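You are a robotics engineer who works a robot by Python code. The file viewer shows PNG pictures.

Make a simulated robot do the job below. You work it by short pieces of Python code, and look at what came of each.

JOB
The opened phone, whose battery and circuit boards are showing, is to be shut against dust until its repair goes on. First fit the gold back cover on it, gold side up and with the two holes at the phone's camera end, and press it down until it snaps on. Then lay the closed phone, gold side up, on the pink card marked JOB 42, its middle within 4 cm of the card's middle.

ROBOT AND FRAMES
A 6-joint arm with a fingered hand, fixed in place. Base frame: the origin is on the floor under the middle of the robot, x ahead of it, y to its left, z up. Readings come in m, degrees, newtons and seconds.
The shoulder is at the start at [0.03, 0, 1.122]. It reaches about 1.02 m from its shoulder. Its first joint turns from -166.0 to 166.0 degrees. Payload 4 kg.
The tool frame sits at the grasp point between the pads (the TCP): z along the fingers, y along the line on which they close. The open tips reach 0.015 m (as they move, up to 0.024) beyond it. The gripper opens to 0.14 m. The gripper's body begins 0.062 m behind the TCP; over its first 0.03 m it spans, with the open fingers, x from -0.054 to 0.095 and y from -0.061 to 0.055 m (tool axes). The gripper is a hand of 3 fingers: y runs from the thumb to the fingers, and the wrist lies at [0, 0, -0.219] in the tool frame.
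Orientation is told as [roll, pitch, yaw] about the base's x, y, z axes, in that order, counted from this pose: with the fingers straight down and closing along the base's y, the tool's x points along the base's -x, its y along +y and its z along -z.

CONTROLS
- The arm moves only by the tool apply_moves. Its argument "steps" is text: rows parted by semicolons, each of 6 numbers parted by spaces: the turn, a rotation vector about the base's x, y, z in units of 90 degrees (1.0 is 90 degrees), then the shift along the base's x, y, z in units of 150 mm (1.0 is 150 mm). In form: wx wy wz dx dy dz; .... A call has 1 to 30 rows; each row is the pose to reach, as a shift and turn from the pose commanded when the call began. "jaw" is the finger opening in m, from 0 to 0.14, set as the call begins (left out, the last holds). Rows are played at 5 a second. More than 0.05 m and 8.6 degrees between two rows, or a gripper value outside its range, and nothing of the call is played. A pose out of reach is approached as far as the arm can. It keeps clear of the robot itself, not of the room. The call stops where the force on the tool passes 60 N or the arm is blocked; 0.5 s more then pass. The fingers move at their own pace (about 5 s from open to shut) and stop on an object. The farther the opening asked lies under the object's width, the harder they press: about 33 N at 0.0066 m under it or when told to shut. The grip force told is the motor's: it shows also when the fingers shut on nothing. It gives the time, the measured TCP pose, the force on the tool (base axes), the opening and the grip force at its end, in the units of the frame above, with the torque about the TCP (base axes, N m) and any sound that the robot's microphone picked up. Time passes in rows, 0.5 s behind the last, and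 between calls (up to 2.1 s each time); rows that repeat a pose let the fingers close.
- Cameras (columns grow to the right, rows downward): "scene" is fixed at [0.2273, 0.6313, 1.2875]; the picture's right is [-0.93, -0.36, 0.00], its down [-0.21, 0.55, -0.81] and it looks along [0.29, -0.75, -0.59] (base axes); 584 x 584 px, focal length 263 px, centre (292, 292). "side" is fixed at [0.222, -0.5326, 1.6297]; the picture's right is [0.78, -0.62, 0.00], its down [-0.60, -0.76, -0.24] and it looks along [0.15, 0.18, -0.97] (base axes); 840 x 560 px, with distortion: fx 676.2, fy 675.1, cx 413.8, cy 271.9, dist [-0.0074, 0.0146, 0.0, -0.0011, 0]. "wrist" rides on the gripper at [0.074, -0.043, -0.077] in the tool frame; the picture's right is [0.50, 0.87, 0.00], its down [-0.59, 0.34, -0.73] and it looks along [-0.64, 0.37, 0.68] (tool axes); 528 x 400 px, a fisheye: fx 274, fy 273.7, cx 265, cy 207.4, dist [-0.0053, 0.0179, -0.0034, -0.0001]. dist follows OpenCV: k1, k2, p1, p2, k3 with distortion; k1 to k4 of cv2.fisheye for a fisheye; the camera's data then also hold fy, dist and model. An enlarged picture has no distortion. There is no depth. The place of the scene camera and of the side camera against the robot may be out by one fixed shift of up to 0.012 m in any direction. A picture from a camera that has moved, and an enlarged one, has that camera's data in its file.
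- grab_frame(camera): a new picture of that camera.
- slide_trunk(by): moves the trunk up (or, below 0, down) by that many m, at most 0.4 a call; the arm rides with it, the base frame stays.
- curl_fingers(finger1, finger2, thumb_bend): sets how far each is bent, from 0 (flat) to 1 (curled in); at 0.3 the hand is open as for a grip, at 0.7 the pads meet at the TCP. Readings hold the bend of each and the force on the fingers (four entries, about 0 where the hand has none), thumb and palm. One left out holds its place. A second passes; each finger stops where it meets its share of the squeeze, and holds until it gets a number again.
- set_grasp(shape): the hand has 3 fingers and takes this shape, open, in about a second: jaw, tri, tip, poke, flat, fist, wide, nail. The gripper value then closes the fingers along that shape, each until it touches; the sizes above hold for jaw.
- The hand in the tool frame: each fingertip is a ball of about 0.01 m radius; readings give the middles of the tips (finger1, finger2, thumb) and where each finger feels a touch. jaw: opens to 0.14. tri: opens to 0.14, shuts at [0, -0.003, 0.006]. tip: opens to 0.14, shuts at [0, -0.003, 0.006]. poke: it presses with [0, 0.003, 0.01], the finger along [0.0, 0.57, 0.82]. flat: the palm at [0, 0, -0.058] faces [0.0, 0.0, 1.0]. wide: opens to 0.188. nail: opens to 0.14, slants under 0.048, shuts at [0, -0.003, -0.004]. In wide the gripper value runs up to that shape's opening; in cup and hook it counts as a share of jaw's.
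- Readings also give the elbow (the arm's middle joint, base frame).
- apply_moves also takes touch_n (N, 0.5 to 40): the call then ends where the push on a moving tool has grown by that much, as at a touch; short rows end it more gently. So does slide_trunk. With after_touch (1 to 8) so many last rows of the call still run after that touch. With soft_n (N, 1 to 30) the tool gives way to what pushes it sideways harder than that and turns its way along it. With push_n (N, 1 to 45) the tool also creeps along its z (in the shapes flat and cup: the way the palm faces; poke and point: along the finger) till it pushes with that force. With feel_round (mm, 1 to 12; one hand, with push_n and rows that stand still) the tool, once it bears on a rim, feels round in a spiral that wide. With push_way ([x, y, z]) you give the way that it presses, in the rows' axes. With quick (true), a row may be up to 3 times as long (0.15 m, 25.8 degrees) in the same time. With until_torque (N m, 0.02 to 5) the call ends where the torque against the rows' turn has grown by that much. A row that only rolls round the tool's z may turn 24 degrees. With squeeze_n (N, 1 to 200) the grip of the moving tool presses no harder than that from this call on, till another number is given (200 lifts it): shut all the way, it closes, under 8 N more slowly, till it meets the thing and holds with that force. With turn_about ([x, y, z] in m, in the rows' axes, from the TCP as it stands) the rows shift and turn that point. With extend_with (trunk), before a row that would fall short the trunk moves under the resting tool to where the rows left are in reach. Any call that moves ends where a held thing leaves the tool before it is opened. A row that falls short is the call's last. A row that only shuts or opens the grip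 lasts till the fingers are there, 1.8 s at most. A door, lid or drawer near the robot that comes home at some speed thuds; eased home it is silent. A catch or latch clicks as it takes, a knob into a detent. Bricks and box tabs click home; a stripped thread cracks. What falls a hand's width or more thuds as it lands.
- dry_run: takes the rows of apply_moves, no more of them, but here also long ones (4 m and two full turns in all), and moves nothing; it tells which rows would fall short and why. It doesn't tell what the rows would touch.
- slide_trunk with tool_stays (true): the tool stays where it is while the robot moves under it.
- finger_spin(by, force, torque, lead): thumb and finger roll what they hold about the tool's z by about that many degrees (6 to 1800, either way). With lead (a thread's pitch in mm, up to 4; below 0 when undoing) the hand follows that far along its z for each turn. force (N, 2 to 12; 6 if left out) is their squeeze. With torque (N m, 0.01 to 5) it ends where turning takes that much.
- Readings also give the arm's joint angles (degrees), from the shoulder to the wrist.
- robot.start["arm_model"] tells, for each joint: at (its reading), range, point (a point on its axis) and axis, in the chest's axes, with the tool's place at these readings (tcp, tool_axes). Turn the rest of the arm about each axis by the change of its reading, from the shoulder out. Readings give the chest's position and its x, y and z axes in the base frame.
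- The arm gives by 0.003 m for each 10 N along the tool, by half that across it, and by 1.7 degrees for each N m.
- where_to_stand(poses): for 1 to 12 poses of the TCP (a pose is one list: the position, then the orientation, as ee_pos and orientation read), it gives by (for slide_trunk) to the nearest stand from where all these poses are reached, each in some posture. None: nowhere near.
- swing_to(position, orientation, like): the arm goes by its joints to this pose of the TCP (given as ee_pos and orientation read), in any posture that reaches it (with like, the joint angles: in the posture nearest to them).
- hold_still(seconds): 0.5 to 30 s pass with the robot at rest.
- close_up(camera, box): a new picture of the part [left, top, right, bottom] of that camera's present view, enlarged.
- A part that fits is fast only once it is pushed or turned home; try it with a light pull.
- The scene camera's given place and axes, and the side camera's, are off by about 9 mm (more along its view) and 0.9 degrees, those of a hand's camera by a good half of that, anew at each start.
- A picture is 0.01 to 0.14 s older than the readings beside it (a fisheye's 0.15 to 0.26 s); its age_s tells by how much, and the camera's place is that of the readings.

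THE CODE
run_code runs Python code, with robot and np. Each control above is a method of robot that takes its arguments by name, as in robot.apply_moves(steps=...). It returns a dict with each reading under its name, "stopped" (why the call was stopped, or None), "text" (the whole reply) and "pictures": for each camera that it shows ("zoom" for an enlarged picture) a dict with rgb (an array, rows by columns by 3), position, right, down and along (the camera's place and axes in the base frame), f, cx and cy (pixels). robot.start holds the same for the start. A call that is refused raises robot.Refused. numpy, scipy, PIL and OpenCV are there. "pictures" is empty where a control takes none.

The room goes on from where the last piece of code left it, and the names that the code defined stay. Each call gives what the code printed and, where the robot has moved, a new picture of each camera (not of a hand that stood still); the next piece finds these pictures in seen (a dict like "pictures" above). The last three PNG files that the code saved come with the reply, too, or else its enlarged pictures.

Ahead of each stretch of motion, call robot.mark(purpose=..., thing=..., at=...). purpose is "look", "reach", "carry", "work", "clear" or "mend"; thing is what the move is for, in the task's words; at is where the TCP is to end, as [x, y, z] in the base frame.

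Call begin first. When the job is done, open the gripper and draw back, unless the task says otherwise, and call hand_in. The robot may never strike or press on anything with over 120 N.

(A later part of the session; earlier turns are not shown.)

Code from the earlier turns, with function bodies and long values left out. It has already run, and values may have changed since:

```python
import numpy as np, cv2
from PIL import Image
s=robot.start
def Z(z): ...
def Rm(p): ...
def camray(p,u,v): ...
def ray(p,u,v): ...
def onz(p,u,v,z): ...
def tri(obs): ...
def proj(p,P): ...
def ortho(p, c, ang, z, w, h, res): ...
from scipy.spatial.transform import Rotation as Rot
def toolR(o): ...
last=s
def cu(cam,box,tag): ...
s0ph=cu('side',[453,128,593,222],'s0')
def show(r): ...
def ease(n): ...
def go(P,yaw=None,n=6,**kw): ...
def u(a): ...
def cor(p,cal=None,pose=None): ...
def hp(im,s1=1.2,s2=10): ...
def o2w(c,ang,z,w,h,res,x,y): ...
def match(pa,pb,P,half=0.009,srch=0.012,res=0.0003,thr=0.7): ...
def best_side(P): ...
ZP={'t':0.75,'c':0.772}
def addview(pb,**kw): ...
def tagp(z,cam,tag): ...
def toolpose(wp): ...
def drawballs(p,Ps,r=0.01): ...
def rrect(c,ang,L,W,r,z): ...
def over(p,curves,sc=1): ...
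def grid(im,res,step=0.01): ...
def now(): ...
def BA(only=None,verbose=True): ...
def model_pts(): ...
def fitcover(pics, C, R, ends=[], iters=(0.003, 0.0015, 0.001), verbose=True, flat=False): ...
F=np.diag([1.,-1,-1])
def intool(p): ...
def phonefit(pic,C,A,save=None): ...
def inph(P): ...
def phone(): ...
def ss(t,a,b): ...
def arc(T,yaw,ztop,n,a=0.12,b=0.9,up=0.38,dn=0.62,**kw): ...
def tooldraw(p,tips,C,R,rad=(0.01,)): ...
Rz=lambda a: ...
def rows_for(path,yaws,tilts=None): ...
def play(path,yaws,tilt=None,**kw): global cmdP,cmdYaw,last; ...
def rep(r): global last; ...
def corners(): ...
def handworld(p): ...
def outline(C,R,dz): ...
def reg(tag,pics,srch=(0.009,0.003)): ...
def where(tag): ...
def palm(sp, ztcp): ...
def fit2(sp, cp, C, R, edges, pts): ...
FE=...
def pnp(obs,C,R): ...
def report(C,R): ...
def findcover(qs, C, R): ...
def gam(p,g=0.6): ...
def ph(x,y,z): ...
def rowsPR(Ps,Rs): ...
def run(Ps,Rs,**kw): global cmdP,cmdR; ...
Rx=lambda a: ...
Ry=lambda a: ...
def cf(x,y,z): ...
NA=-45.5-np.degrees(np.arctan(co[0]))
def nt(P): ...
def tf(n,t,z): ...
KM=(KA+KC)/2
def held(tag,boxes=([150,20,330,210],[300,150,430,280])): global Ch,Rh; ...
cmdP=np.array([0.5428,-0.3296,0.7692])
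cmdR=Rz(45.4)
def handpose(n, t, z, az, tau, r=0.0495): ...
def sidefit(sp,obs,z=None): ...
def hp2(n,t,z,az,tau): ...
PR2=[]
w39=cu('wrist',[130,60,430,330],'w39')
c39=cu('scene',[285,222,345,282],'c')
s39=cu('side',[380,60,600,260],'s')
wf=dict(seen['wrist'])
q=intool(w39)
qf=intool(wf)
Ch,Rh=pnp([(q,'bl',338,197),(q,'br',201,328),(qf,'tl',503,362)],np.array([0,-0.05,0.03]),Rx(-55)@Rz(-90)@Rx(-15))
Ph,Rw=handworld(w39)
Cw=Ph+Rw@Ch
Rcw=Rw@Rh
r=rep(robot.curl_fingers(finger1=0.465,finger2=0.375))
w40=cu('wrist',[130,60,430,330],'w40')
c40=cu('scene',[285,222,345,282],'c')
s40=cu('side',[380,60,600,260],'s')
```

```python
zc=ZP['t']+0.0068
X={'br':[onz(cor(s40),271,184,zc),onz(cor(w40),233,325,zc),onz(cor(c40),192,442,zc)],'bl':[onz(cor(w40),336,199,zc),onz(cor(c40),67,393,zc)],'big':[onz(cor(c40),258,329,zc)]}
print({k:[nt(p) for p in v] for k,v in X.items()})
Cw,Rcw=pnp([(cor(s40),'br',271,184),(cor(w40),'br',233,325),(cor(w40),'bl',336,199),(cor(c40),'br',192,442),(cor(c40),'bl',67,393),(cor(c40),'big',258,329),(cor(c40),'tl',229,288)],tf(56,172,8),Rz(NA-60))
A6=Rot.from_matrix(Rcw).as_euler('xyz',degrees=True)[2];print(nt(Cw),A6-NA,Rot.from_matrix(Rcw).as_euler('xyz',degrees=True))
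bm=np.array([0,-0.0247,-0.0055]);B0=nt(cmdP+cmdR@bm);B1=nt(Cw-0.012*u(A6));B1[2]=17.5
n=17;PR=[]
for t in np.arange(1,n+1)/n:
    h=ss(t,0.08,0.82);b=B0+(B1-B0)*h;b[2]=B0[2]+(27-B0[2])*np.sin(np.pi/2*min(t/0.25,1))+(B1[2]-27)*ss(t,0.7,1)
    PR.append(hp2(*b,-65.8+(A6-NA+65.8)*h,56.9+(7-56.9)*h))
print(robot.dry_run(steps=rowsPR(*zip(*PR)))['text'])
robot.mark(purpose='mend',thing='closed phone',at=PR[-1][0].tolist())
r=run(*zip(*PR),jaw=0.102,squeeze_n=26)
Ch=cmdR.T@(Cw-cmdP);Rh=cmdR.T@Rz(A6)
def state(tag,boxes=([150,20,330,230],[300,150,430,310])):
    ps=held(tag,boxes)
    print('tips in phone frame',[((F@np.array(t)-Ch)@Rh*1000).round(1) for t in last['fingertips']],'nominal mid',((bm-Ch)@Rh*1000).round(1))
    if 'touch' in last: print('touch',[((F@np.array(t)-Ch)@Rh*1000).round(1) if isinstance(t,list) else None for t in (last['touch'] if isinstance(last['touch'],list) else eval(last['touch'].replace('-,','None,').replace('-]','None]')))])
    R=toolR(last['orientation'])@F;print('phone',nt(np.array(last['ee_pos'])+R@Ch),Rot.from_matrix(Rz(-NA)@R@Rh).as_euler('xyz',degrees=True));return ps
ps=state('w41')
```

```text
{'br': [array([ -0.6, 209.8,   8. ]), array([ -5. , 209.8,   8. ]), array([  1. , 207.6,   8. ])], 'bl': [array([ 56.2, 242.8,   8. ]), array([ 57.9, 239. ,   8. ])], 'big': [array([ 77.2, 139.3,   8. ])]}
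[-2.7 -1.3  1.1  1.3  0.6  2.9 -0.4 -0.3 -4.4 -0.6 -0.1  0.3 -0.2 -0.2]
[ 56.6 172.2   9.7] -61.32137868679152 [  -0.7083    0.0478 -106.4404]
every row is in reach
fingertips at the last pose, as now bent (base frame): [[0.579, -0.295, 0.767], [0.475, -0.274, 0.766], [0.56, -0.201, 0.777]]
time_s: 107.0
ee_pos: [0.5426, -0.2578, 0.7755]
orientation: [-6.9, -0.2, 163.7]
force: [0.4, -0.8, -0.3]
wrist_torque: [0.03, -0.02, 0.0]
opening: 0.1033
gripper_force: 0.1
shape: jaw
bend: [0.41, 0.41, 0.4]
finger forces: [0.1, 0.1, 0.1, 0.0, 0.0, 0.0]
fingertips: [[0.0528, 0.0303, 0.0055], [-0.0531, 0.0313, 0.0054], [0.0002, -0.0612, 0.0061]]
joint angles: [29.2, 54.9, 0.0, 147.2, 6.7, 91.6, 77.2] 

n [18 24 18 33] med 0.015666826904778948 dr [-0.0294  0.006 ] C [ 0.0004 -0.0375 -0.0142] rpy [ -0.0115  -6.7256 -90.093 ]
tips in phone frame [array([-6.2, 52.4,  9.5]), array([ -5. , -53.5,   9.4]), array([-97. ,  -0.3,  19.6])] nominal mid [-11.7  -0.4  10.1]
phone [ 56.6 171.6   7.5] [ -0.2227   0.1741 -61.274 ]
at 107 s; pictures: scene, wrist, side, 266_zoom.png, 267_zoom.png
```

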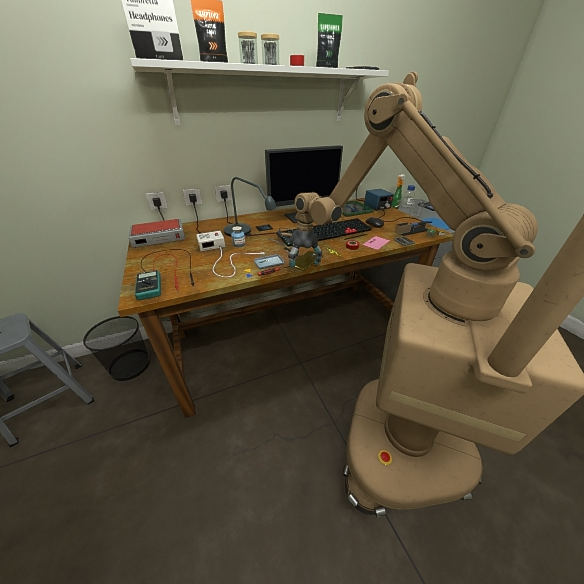

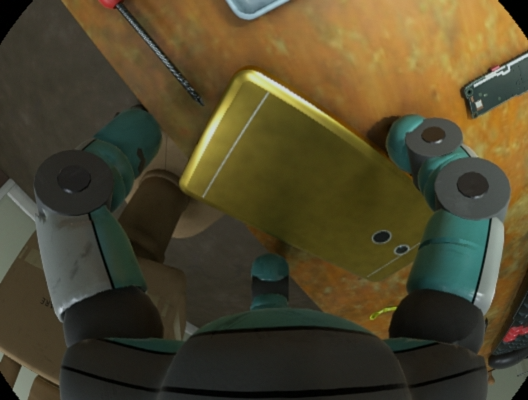

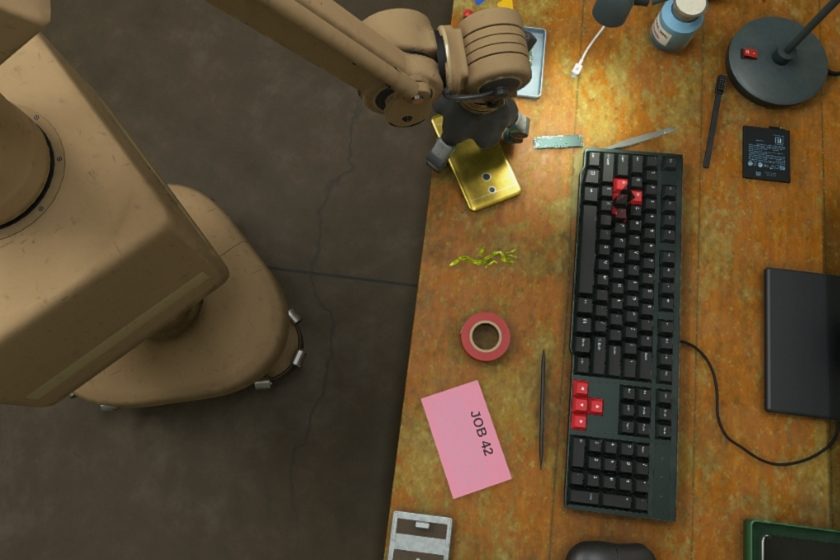

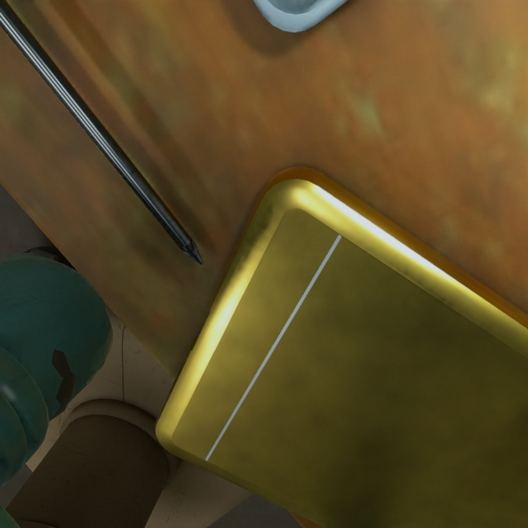

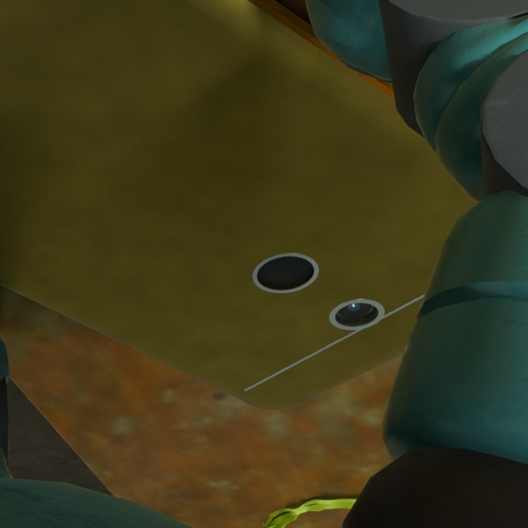

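```python
robot.mark(purpose='reach',thing='closed phone',at=(cmdP+[0,0,-0.003]).tolist())
r=run([cmdP+np.array([0,0,-0.003*e]) for e in (0.5,0.9,1,1)],[cmdR]*4)
Ch=Ch+[0,0,0.003];ps=state('w42')
if ((bm-Ch)@Rh)[2]<0.008:
    r=rep(robot.curl_fingers(finger1=0.488,finger2=0.485,thumb_bend=0.565))
    ps=state('w43')
c43=cu('scene',[290,232,334,276],'c')
```

```text
time_s: 107.9
ee_pos: [0.5439, -0.2587, 0.7716]
orientation: [-6.9, -0.1, 163.8]
force: [0.2, 0.0, 0.1]
wrist_torque: [-0.03, -0.02, -0.01]
opening: 0.1033
gripper_force: 0.0
shape: jaw
bend: [0.41, 0.41, 0.4]
finger forces: [0.3, 0.0, 0.0, 0.0, 0.0, 0.0]
fingertips: [[0.0528, 0.0303, 0.0055], [-0.0531, 0.0313, 0.0054], [0.0002, -0.0612, 0.0061]]
touch: [[0.0521, 0.0367, 0.0179], -, -]
joint angles: [29.3, 55.4, 0.0, 147.6, 6.7, 91.5, 77.1] 

n [18 24 16 33] med 0.010473632381772577 dr [-0.0194  0.0036] C [-0.0003 -0.0368 -0.0092] rpy [  0.0861  -6.8169 -90.0867]
tips in phone frame [array([-6.1, 53.1,  4.4]), array([ -4.9, -52.8,   4.5]), array([-96.9,   0.4,  14.7])] nominal mid [-11.6   0.3   5.1]
touch [array([-1.2, 52.4, -8.7]), None, None]
phone [ 57.6 171.7   8.6] [ -0.0243   0.0829 -61.1672]
time_s: 109.0
ee_pos: [0.543, -0.2586, 0.7743]
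orientation: [-6.7, -0.2, 163.6]
force: [-1.9, -0.2, 5.2]
mean force: [-0.08, -0.17, 2.24]
wrist_torque: [-0.12, 0.11, 0.03]
opening: 0.0597
gripper_force: 6.2
shape: fingers
bend: [0.47, 0.48, 0.56]
finger forces: [5.3, 7.9, 0.0, 0.0, 0.1, 0.1]
fingertips: [[0.044, 0.0247, 0.0046], [-0.0419, 0.0245, 0.0056], [0.0006, -0.0354, 0.0058]]
touch: [[0.0404, 0.027, 0.0132], [-0.0374, 0.0265, 0.0146], -]
joint angles: [29.3, 55.2, 0.0, 147.4, 6.5, 91.6, 77.2] 

n [18 24 14 22] med 0.011405566403881184 dr [-0.0197  0.004 ] C [ 0.0006 -0.0354 -0.0102] rpy [  0.0945  -6.8131 -89.9619]
tips in phone frame [array([-10. ,  43.4,   6.7]), array([-10.3, -42.5,   5.9]), array([-69.8,   0. ,  12.7])] nominal mid [-10.1  -0.6   5.9]
touch [array([-8.7, 39.8, -2.1]), array([ -9.4, -38. ,  -3.3]), None]
phone [ 56.9 172.7  10.7] [ -0.101   -0.113  -61.2428]
at 109 s; pictures: scene, wrist, side, 273_zoom.png, 274_zoom.png, 275_zoom.png
```

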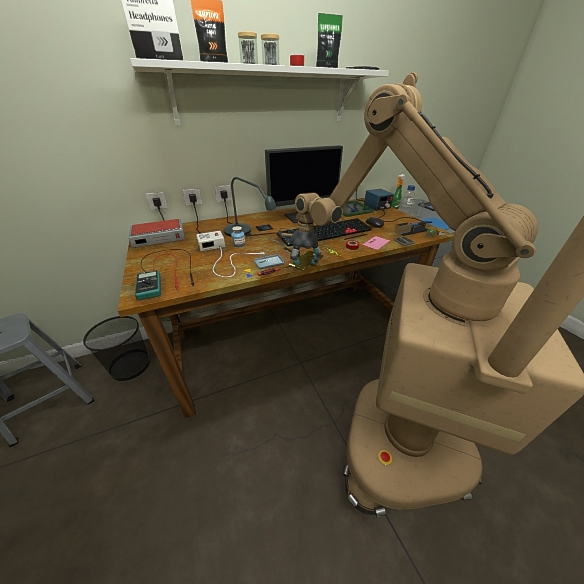

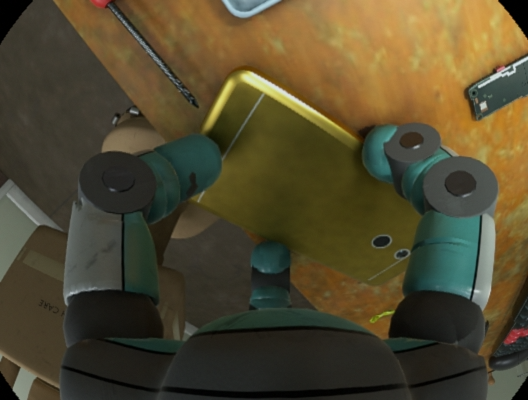

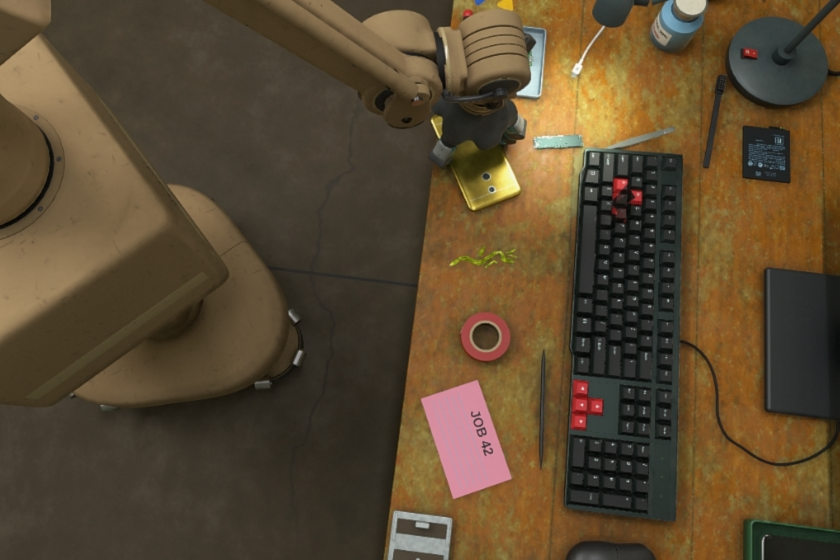

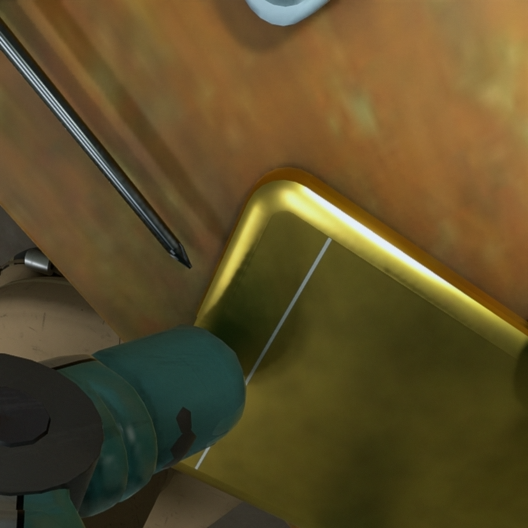

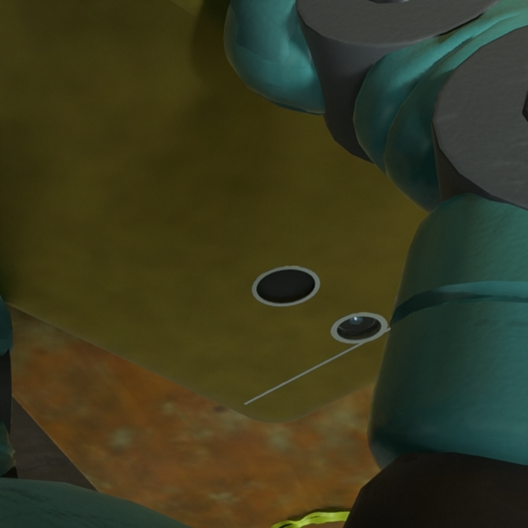

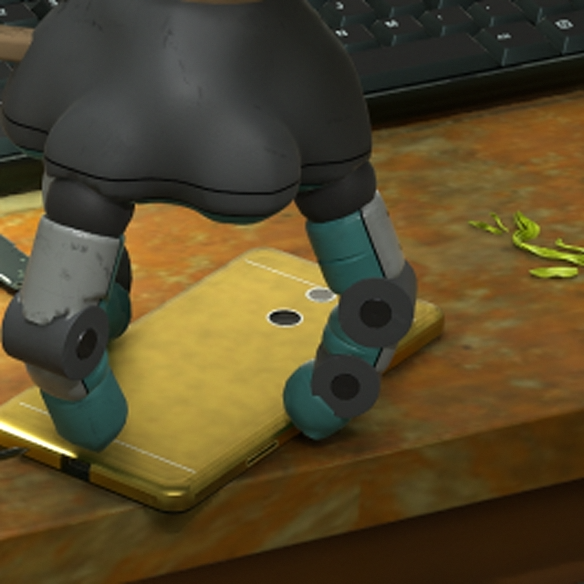

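```python
robot.mark(purpose='carry',thing='closed phone',at=tf(70,-175,26).tolist())
zs=[0.0004,0.0012,0.002,0.0028,0.0036,0.0044,0.0052,0.0062,0.0073,0.0083,0.009]
r=run([cmdP+np.array([0,0,z]) for z in zs],[cmdR]*len(zs))
Ch=Ch-[0,0,0.002];ps=state('w44');c44=cu('scene',[290,232,334,276],'c')
```

```text
time_s: 111.4
ee_pos: [0.5427, -0.2587, 0.7799]
orientation: [-7.0, -0.1, 163.6]
force: [-0.2, 0.2, -1.6]
wrist_torque: [0.06, 0.0, -0.04]
opening: 0.0611
gripper_force: 5.3
shape: fingers
bend: [0.46, 0.5, 0.56]
finger forces: [5.7, 5.5, 0.0, 0.0, 0.0, 0.1]
fingertips: [[0.0448, 0.0262, 0.0064], [-0.0401, 0.022, 0.0061], [0.0006, -0.0354, 0.0058]]
touch: [[0.0415, 0.0302, 0.0174], [-0.0352, 0.0268, 0.0171], -]
joint angles: [29.3, 54.3, 0.0, 146.7, 6.8, 91.6, 77.2] 

n [18 24 14 22] med 0.012477395968311107 dr [-0.0202  0.001 ] C [ 0.0032 -0.0358 -0.0125] rpy [ -0.6897  -4.15   -91.8056]
tips in phone frame [array([-10.4,  41.2,   7.4]), array([-11.9, -43.8,   6.8]), array([-70.4,  -5. ,  11.8])] nominal mid [-10.4  -3.7   7.8]
touch [array([-7.1, 38.1, -3.9]), array([ -8.1, -38.6,  -4.5]), None]
phone [ 59.  173.7  13.7] [ -1.01     2.8433 -63.0891]
at 111 s; pictures: scene, wrist, side, 278_zoom.png, 279_zoom.png, 280_zoom.png
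```

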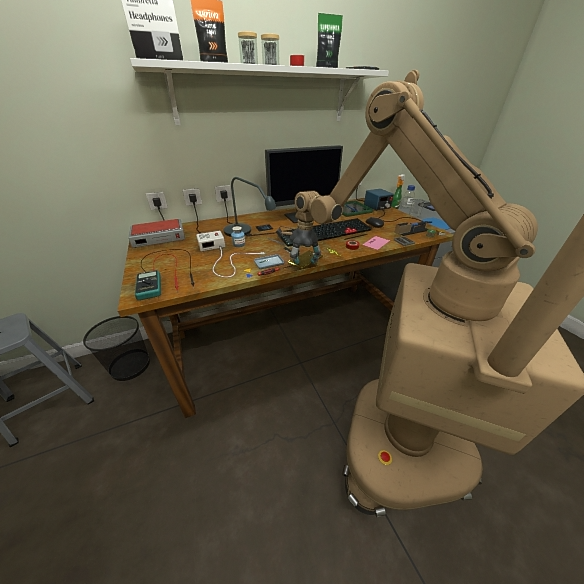

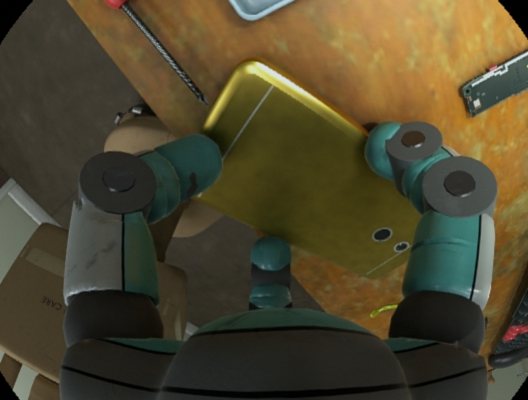

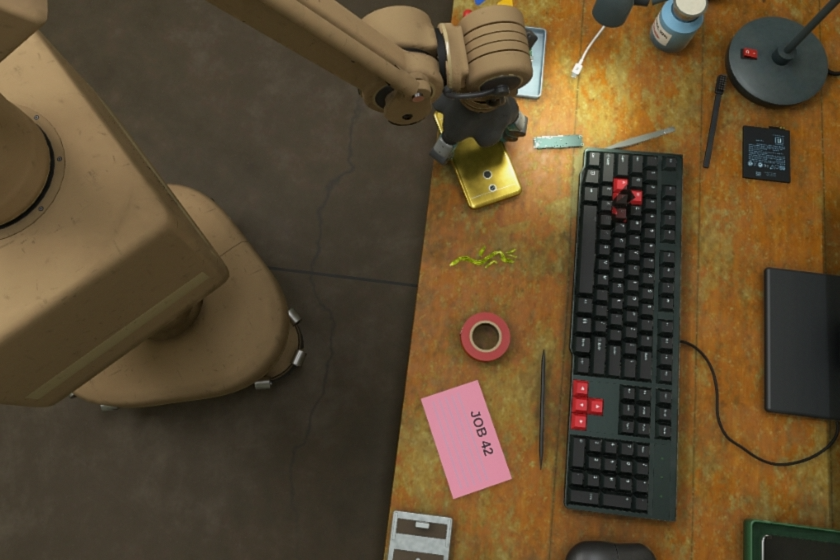

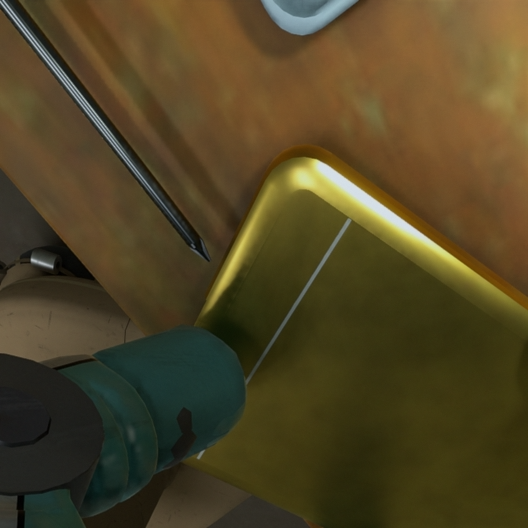

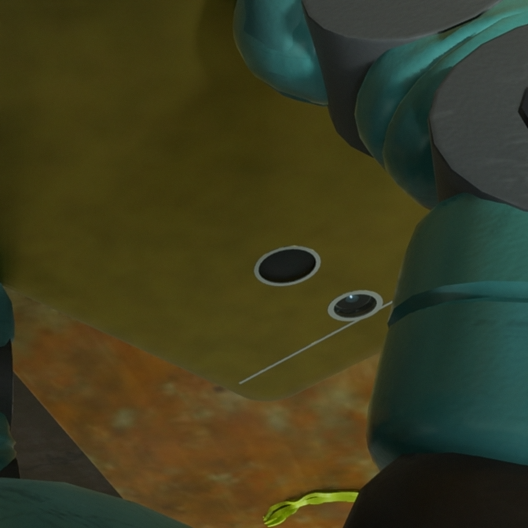

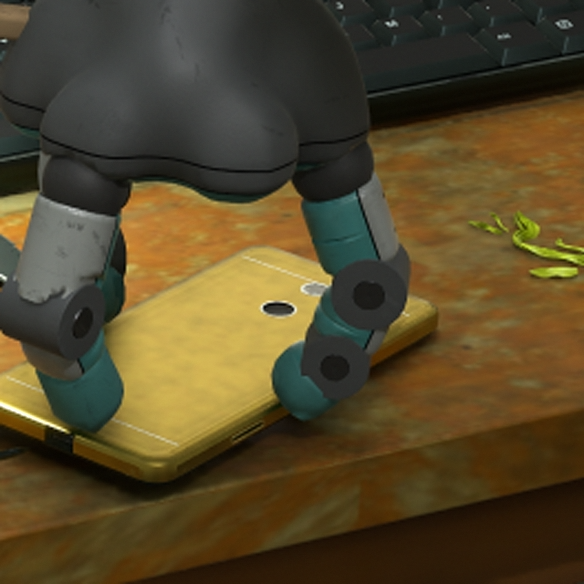

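```python
B0=nt(cmdP+cmdR@bm);az0=A6-NA;print(B0,az0)
B1=np.array([76,105,B0[2]+9]);n=12;PR=[]
for t in np.arange(1,n+1)/n:
    h=ss(t,0.1,1);b=B0+(B1-B0)*h;b[2]=B0[2]+9*ss(t,0,0.6);PR.append(hp2(*b,az0+(-66-az0)*h,7-2*ss(t,0,0.6)))
r=run(*zip(*PR))
ps=state('w45');c45=cu('scene',[300,225,350,275],'c')
```

```text
[ 50.8 182.7  23.5] -61.32137868679152
time_s: 114.1
ee_pos: [0.5086, -0.3316, 0.7901]
orientation: [-5.1, 0.1, 159.3]
force: [-0.1, -0.2, -0.9]
wrist_torque: [0.05, -0.02, 0.02]
opening: 0.0611
gripper_force: 5.5
shape: fingers
bend: [0.46, 0.5, 0.56]
finger forces: [5.7, 5.5, 0.1, 0.0, 0.1, 0.1]
fingertips: [[0.0448, 0.0262, 0.0064], [-0.0401, 0.022, 0.0061], [0.0006, -0.0354, 0.0058]]
touch: [[0.042, 0.0296, 0.0168], [-0.0351, 0.0264, 0.0173], -]
joint angles: [36.6, 53.5, 0.0, 144.8, 5.0, 91.3, 74.3] 

n [18 24 14 22] med 0.013960705483359592 dr [-0.0203  0.0062] C [ 0.0032 -0.0358 -0.0125] rpy [ -0.6452  -4.0632 -91.8147]
tips in phone frame [array([-10.4,  41.2,   7.4]), array([-11.9, -43.8,   6.8]), array([-70.4,  -5. ,  11.7])] nominal mid [-10.4  -3.7   7.8]
touch [array([-7.7, 38.6, -3.3]), array([ -8.5, -38.6,  -4.6]), None]
phone [84.7 96.3 25. ] [ -0.7065   1.0374 -67.3897]
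at 114 s; pictures: scene, wrist, side, 283_zoom.png, 284_zoom.png, 285_zoom.png
```

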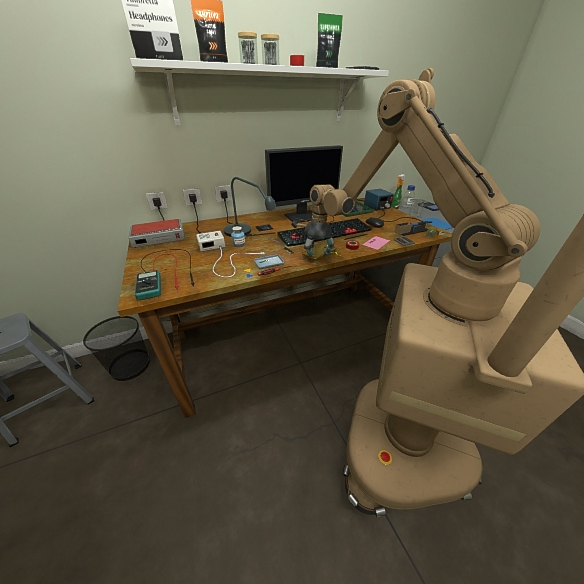

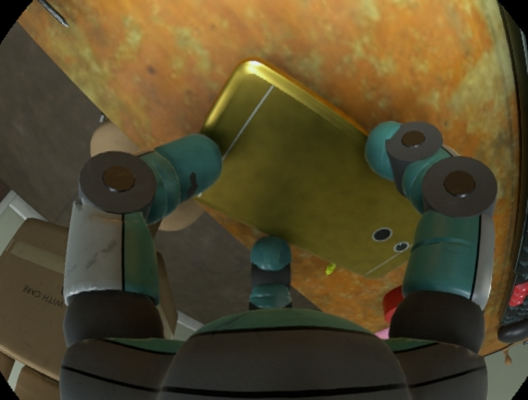

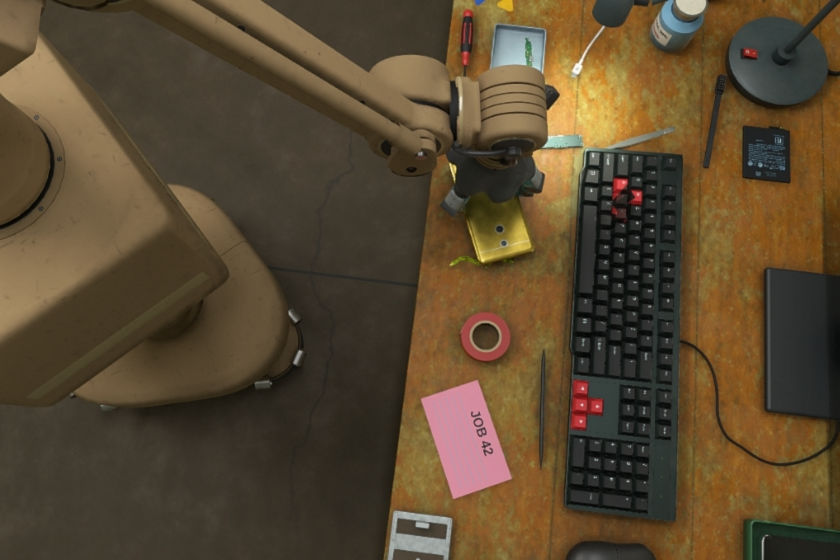

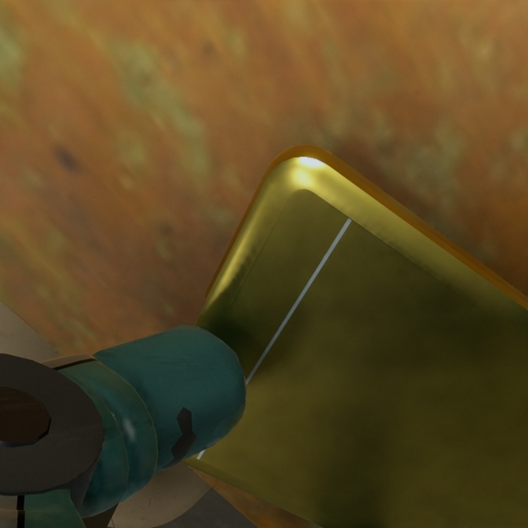

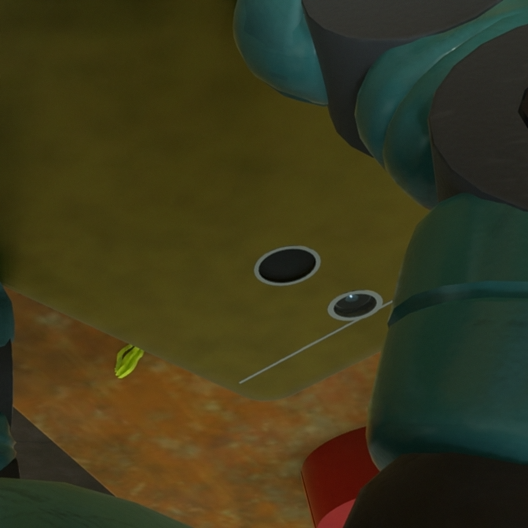

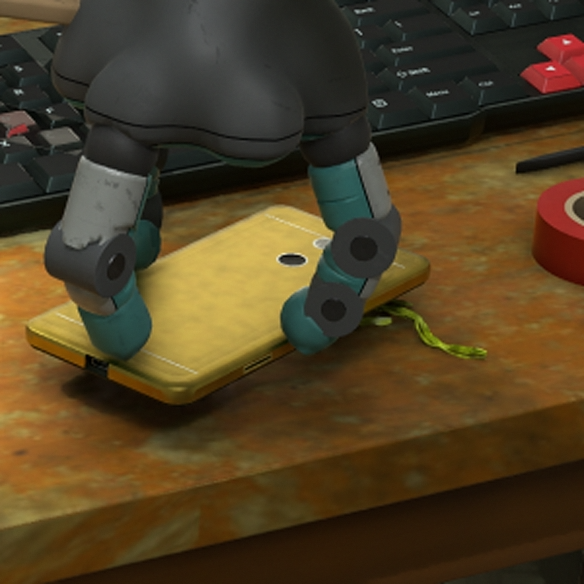

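```python
Cn=nt(cmdP+cmdR@Ch);Cm=np.array([84.7,96.3,25.0]);off=(Cm-Cn)/2;print(Cn,off)
Ct=np.array([84.0,-206.5,17.0])-off;n=28;PR=[]
for t in np.arange(1,n+1)/n:
    h=ss(t,0.02,0.86);c=Cn+(Ct-Cn)*h;c[2]=Cn[2]+(44-Cn[2])*ss(t,0,0.26)+(Ct[2]-44)*ss(t,0.72,1)
    R=Rz(NA+90-66+2.9*h)@Rx(5-0.9*h);PR.append((tf(*c)-R@Ch,R))
print(robot.dry_run(steps=rowsPR(*zip(*PR)))['text'])
robot.mark(purpose='carry',thing='closed phone',at=(PR[-1][0]-[0,0,0.006]).tolist())
r=run(*zip(*PR))
ps=state('w46');c46=cu('scene',[352,215,402,265],'c');s46=cu('side',[380,300,600,560],'s')
```

```text
[83.2 96.8 24.5] [ 0.75 -0.25  0.25]
every row is in reach
fingertips at the last pose, as now bent (base frame): [[0.326, -0.583, 0.774], [0.247, -0.553, 0.774], [0.303, -0.511, 0.778]]
time_s: 120.0
ee_pos: [0.2924, -0.5447, 0.7808]
orientation: [-4.2, 0.0, 161.9]
force: [0.7, -0.3, -0.9]
wrist_torque: [0.07, -0.02, 0.02]
opening: 0.0611
gripper_force: 5.5
shape: fingers
bend: [0.46, 0.5, 0.56]
finger forces: [5.6, 5.7, 0.1, 0.0, 0.0, 0.0]
fingertips: [[0.0448, 0.0262, 0.0064], [-0.0401, 0.022, 0.0061], [0.0006, -0.0354, 0.0058]]
touch: [[0.0425, 0.0294, 0.017], [-0.0357, 0.0268, 0.0169], -]
joint angles: [65.3, 57.3, 0.0, 141.5, 2.9, 93.1, 42.9] 

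n [18 24 14 20] med 0.01589081312212123 dr [-0.0252  0.0037] C [ 0.0033 -0.0357 -0.0125] rpy [ -0.7015  -4.1887 -91.8764]
tips in phone frame [array([-10.4,  41.1,   7.4]), array([-11.8, -43.9,   6.8]), array([-70.3,  -5.2,  11.8])] nominal mid [-10.4  -3.8   7.7]
touch [array([-7.9, 39. , -3.4]), array([ -8. , -39.2,  -4.3]), None]
phone [  84.7 -206.6   16.3] [ -0.8389   0.0091 -64.8524]
at 120 s; pictures: scene, wrist, side, 290_zoom.png, 291_zoom.png, 292_zoom.png
```

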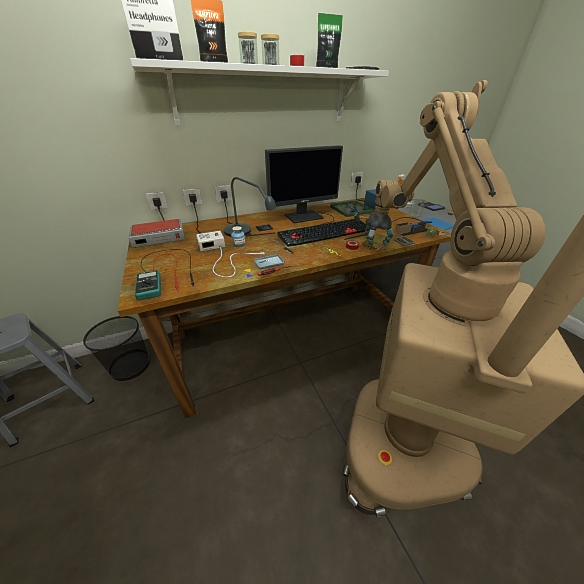

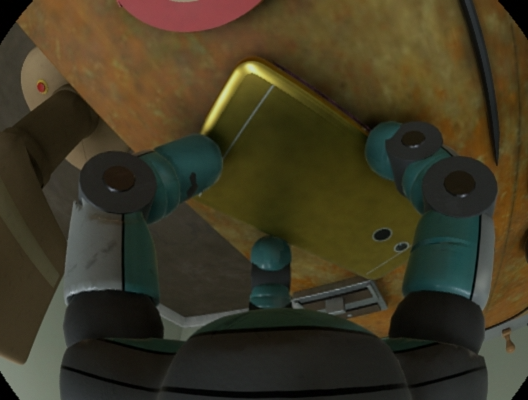

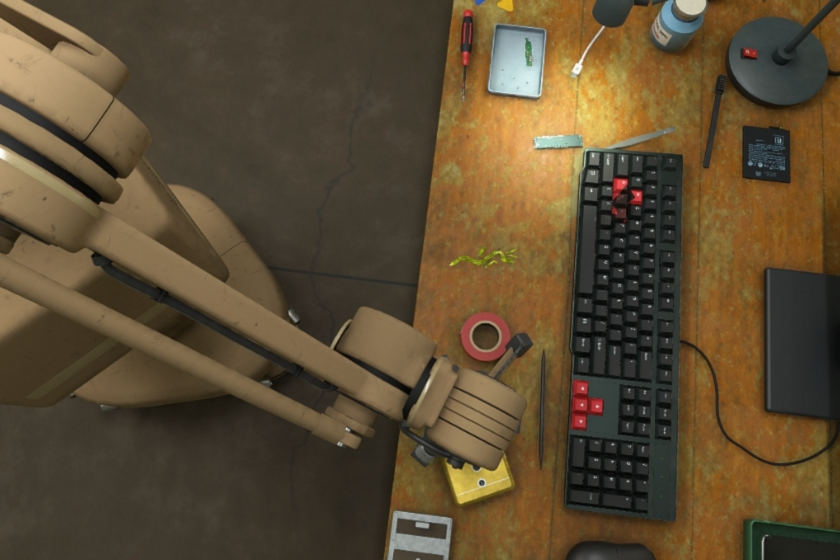

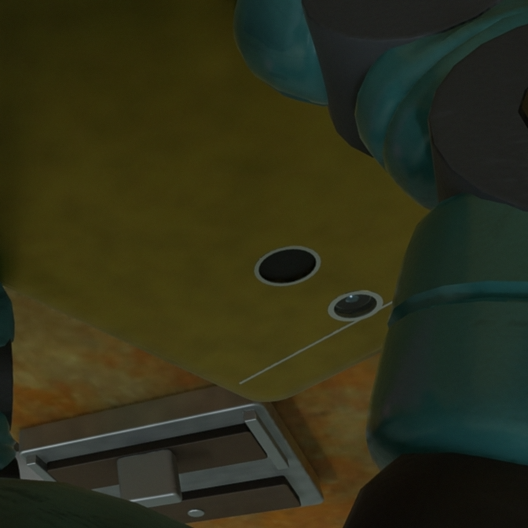

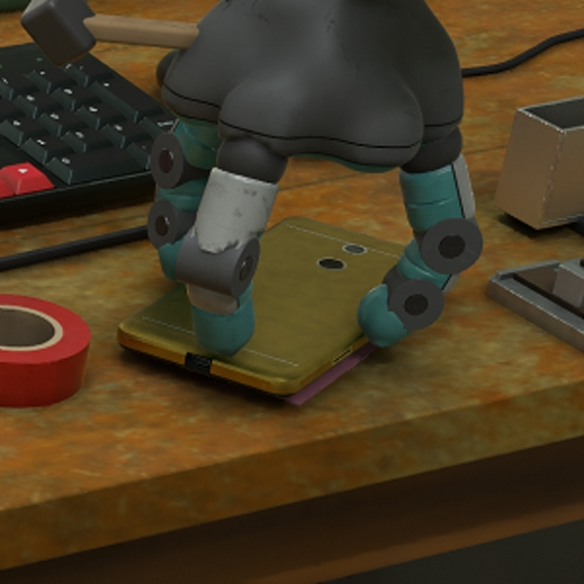

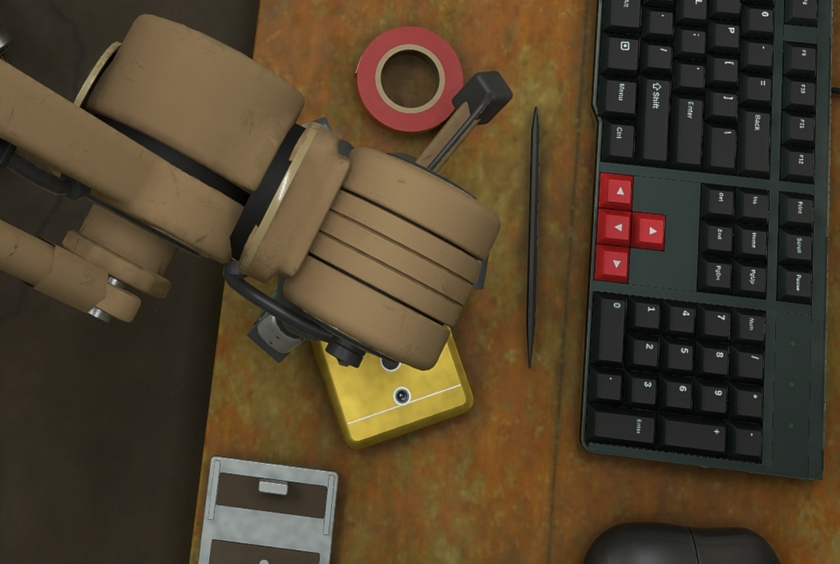

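```python
zs=[0.0008,0.0022,0.0035,0.0045,0.0052,0.0055,0.0055]
r=run([cmdP-np.array([0,0,z]) for z in zs],[cmdR]*len(zs),touch_n=4)
ps=state('w47');c47=cu('scene',[360,225,396,258],'c')
```

```text
time_s: 121.6
ee_pos: [0.292, -0.5443, 0.777]
orientation: [-4.0, 0.2, 161.8]
force: [0.4, 1.2, 1.1]
wrist_torque: [-0.02, -0.03, 0.04]
opening: 0.061
gripper_force: 5.5
shape: fingers
bend: [0.46, 0.5, 0.56]
finger forces: [5.7, 6.2, 0.0, 0.0, 0.1, 0.1]
fingertips: [[0.0448, 0.0262, 0.0064], [-0.0389, 0.023, 0.0067], [0.0006, -0.0354, 0.0058]]
touch: [[0.042, 0.0302, 0.0169], [-0.0345, 0.0263, 0.0164], -]
joint angles: [65.4, 57.9, 0.0, 142.1, 2.9, 92.9, 42.8] 

n [18 24 14 20] med 0.01783482534462157 dr [-0.0261  0.0059] C [ 0.0035 -0.0358 -0.0125] rpy [ -0.6505  -4.1544 -92.059 ]
tips in phone frame [array([-10.6,  40.9,   7.3]), array([-10.8, -42.9,   6.1]), array([-70.3,  -5.6,  11.7])] nominal mid [-10.4  -4.    7.7]
touch [array([-7.2, 38.3, -3.5]), array([ -8.4, -38.3,  -3.8]), None]
phone [  84.3 -206.6   12.7] [ -0.5942  -0.1498 -65.1351]
at 122 s; pictures: scene, wrist, side, 295_zoom.png, 296_zoom.png, 297_zoom.png
```

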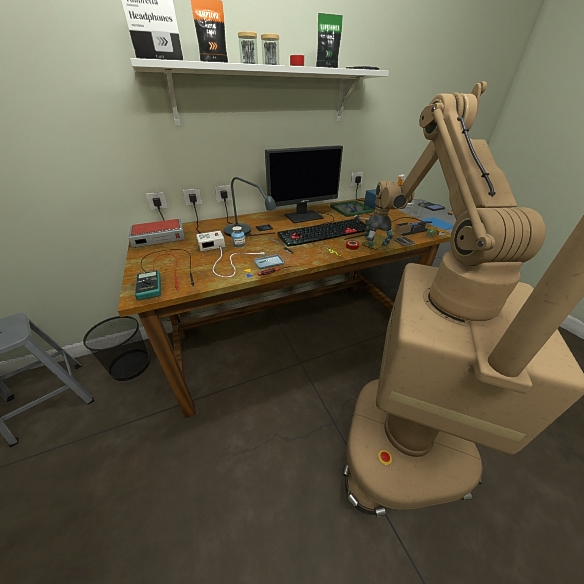

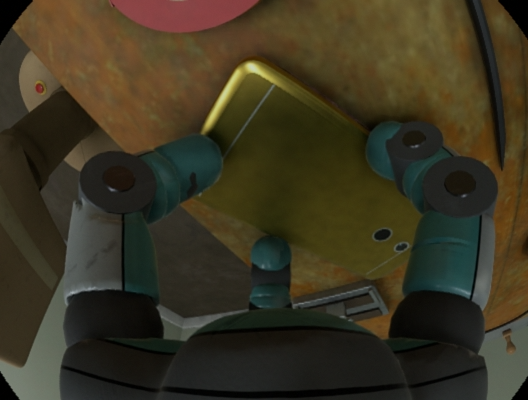

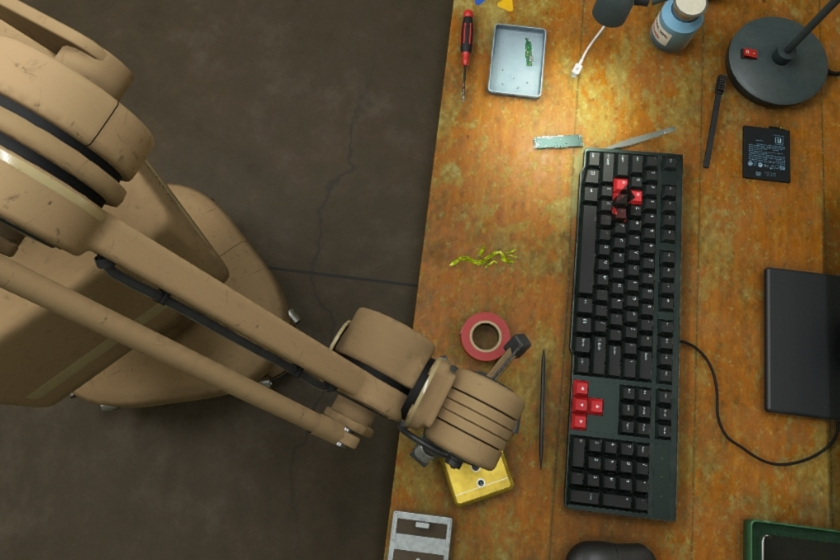

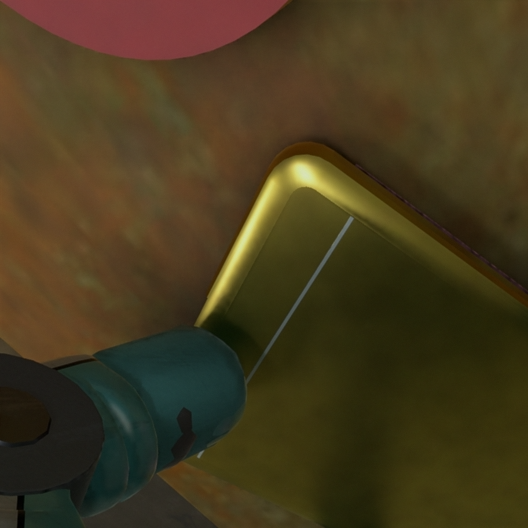

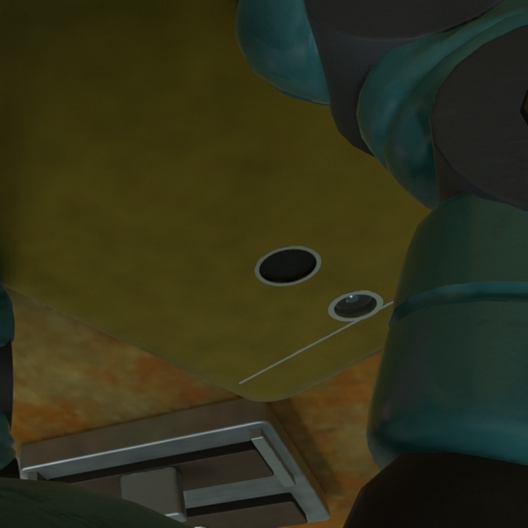

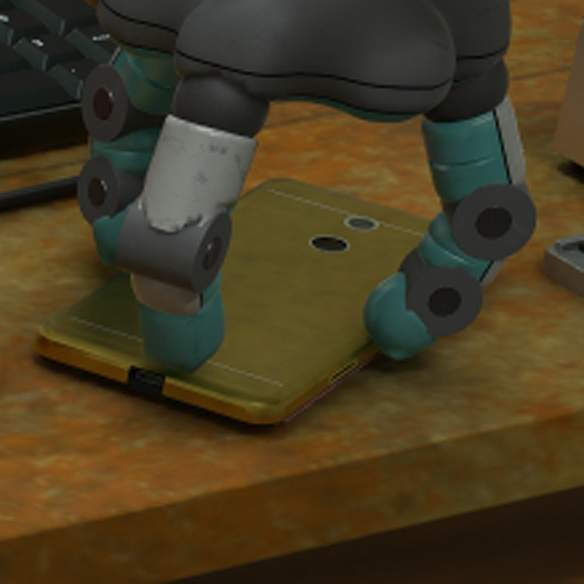

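```python
T=tf(20,-30,190)
robot.mark(purpose='clear',thing='closed phone',at=T.tolist())
r=rep(robot.curl_fingers(finger1=0.40,finger2=0.44))
if max(r['finger forces'][:2])<0.6:
    n=15;PR=[]
    for t in np.arange(1,n+1)/n:
        h=ss(t,0.25,1);P=cmdP+(T-cmdP)*h;P[2]=cmdP[2]+(T[2]-cmdP[2])*ss(t,0,0.9);PR.append((P,cmdR@Rx(-4.1*h)))
    r=run(*zip(*PR),jaw=0.14)
s48=cu('side',[390,360,560,530],'s');c48=cu('scene',[360,227,396,259],'c')
```

```text
time_s: 122.8
ee_pos: [0.2908, -0.5447, 0.7756]
orientation: [-4.2, 0.1, 161.9]
force: [0.1, 0.9, 2.4]
mean force: [-0.08, 0.42, 1.14]
wrist_torque: [0.08, 0.0, 0.01]
opening: 0.0709
gripper_force: 0.6
shape: fingers
bend: [0.4, 0.44, 0.56]
finger forces: [0.0, 0.0, 0.0, 0.0, 1.6, 0.1]
fingertips: [[0.0553, 0.0317, 0.0053], [-0.0474, 0.0282, 0.0054], [0.0006, -0.0354, 0.0058]]
touch: [-, -, [-0.0012, -0.0356, 0.0179]]
joint angles: [65.4, 58.1, 0.0, 142.0, 2.9, 93.1, 42.8] 

time_s: 126.3
ee_pos: [0.3652, -0.4093, 0.938]
orientation: [-0.1, 0.2, 161.8]
force: [-0.6, -0.3, -0.1]
wrist_torque: [-0.02, 0.01, -0.01]
opening: 0.14
gripper_force: 0.1
shape: jaw
bend: [0.29, 0.28, 0.3]
finger forces: [0.0, 0.1, 0.0, 0.0, 0.0, 0.1]
fingertips: [[0.0697, 0.0407, 0.0059], [-0.0698, 0.039, 0.0056], [0.0, -0.0798, 0.0056]]
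joint angles: [50.7, 29.4, 0.0, 132.1, 0.1, 89.8, 57.6]
at 126 s; pictures: scene, wrist, side, 301_zoom.png, 302_zoom.png
```

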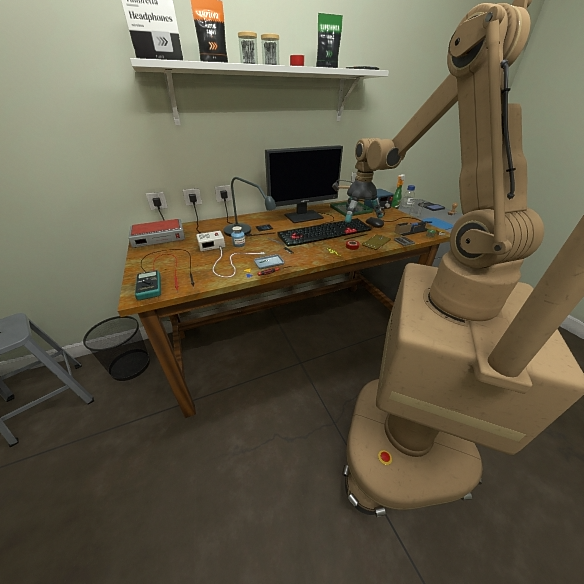

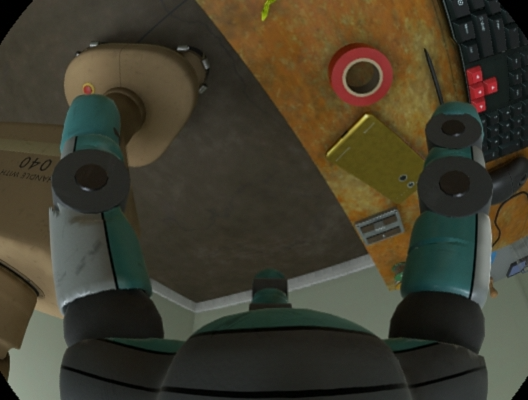

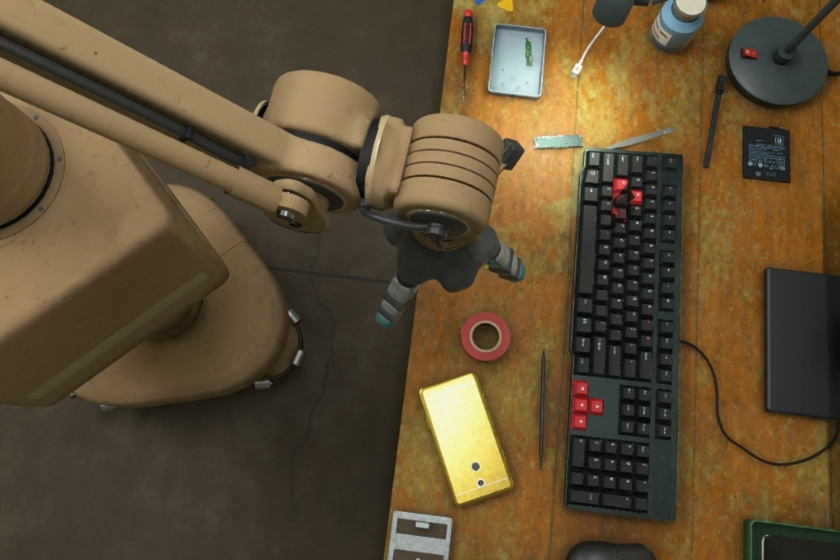

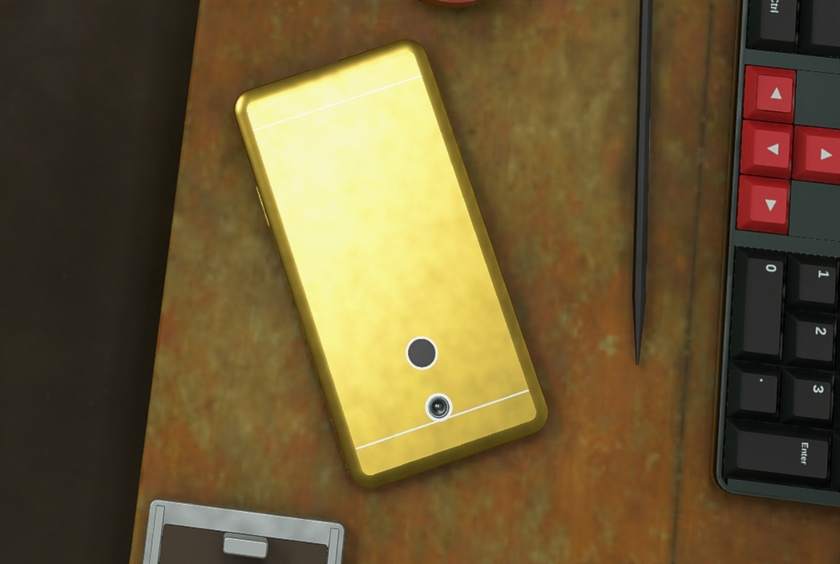

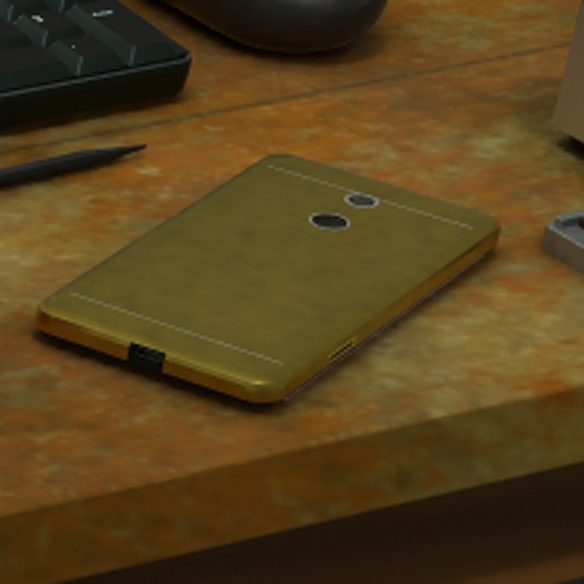

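```python
Cf,Af=sidefit(s48,[('big',422,353),('small',438.5,407),('tl',529,391),('tr',355,449),('bl',421,76),('br',253,131)],z=ZP['k']+0.0075)
print('offset from card middle mm',1000*np.linalg.norm((Cf-KM)[:2]))
b0=[onz(cor(s0ph),*p,ZP['t']+0.003) for p in ((480,70),(754,49))];b1=[onz(cor(s40),*p,ZP['t']+0.003) for p in ((547,222),(676,216))]
print('board shift mm',1000*np.linalg.norm(np.mean(b1,0)-np.mean(b0,0)),'turn',np.degrees(np.arctan2(*(b1[1]-b1[0])[1::-1])-np.arctan2(*(b0[1]-b0[0])[1::-1])))
Image.fromarray(((s['pictures']['side']['rgb'].astype(float)+seen['side']['rgb'])/2).astype(np.uint8)).save('a.png')
```

```text
phone [  82.9 -207.1   10.8] -65.06
offset from card middle mm 0.5006990722747612
board shift mm 3.13285331645097 turn -1.848791839680312
at 126 s; pictures: a.png
```

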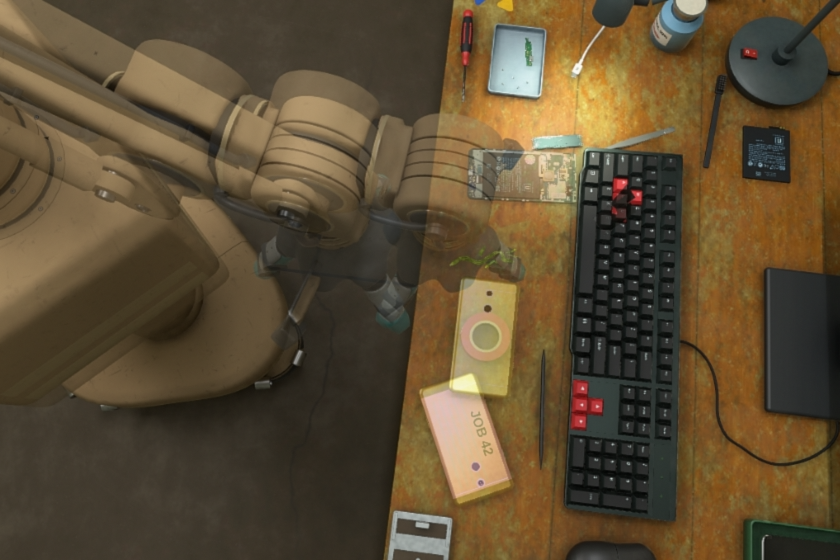

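Request:
hand_in()

```text
Handed in.
```

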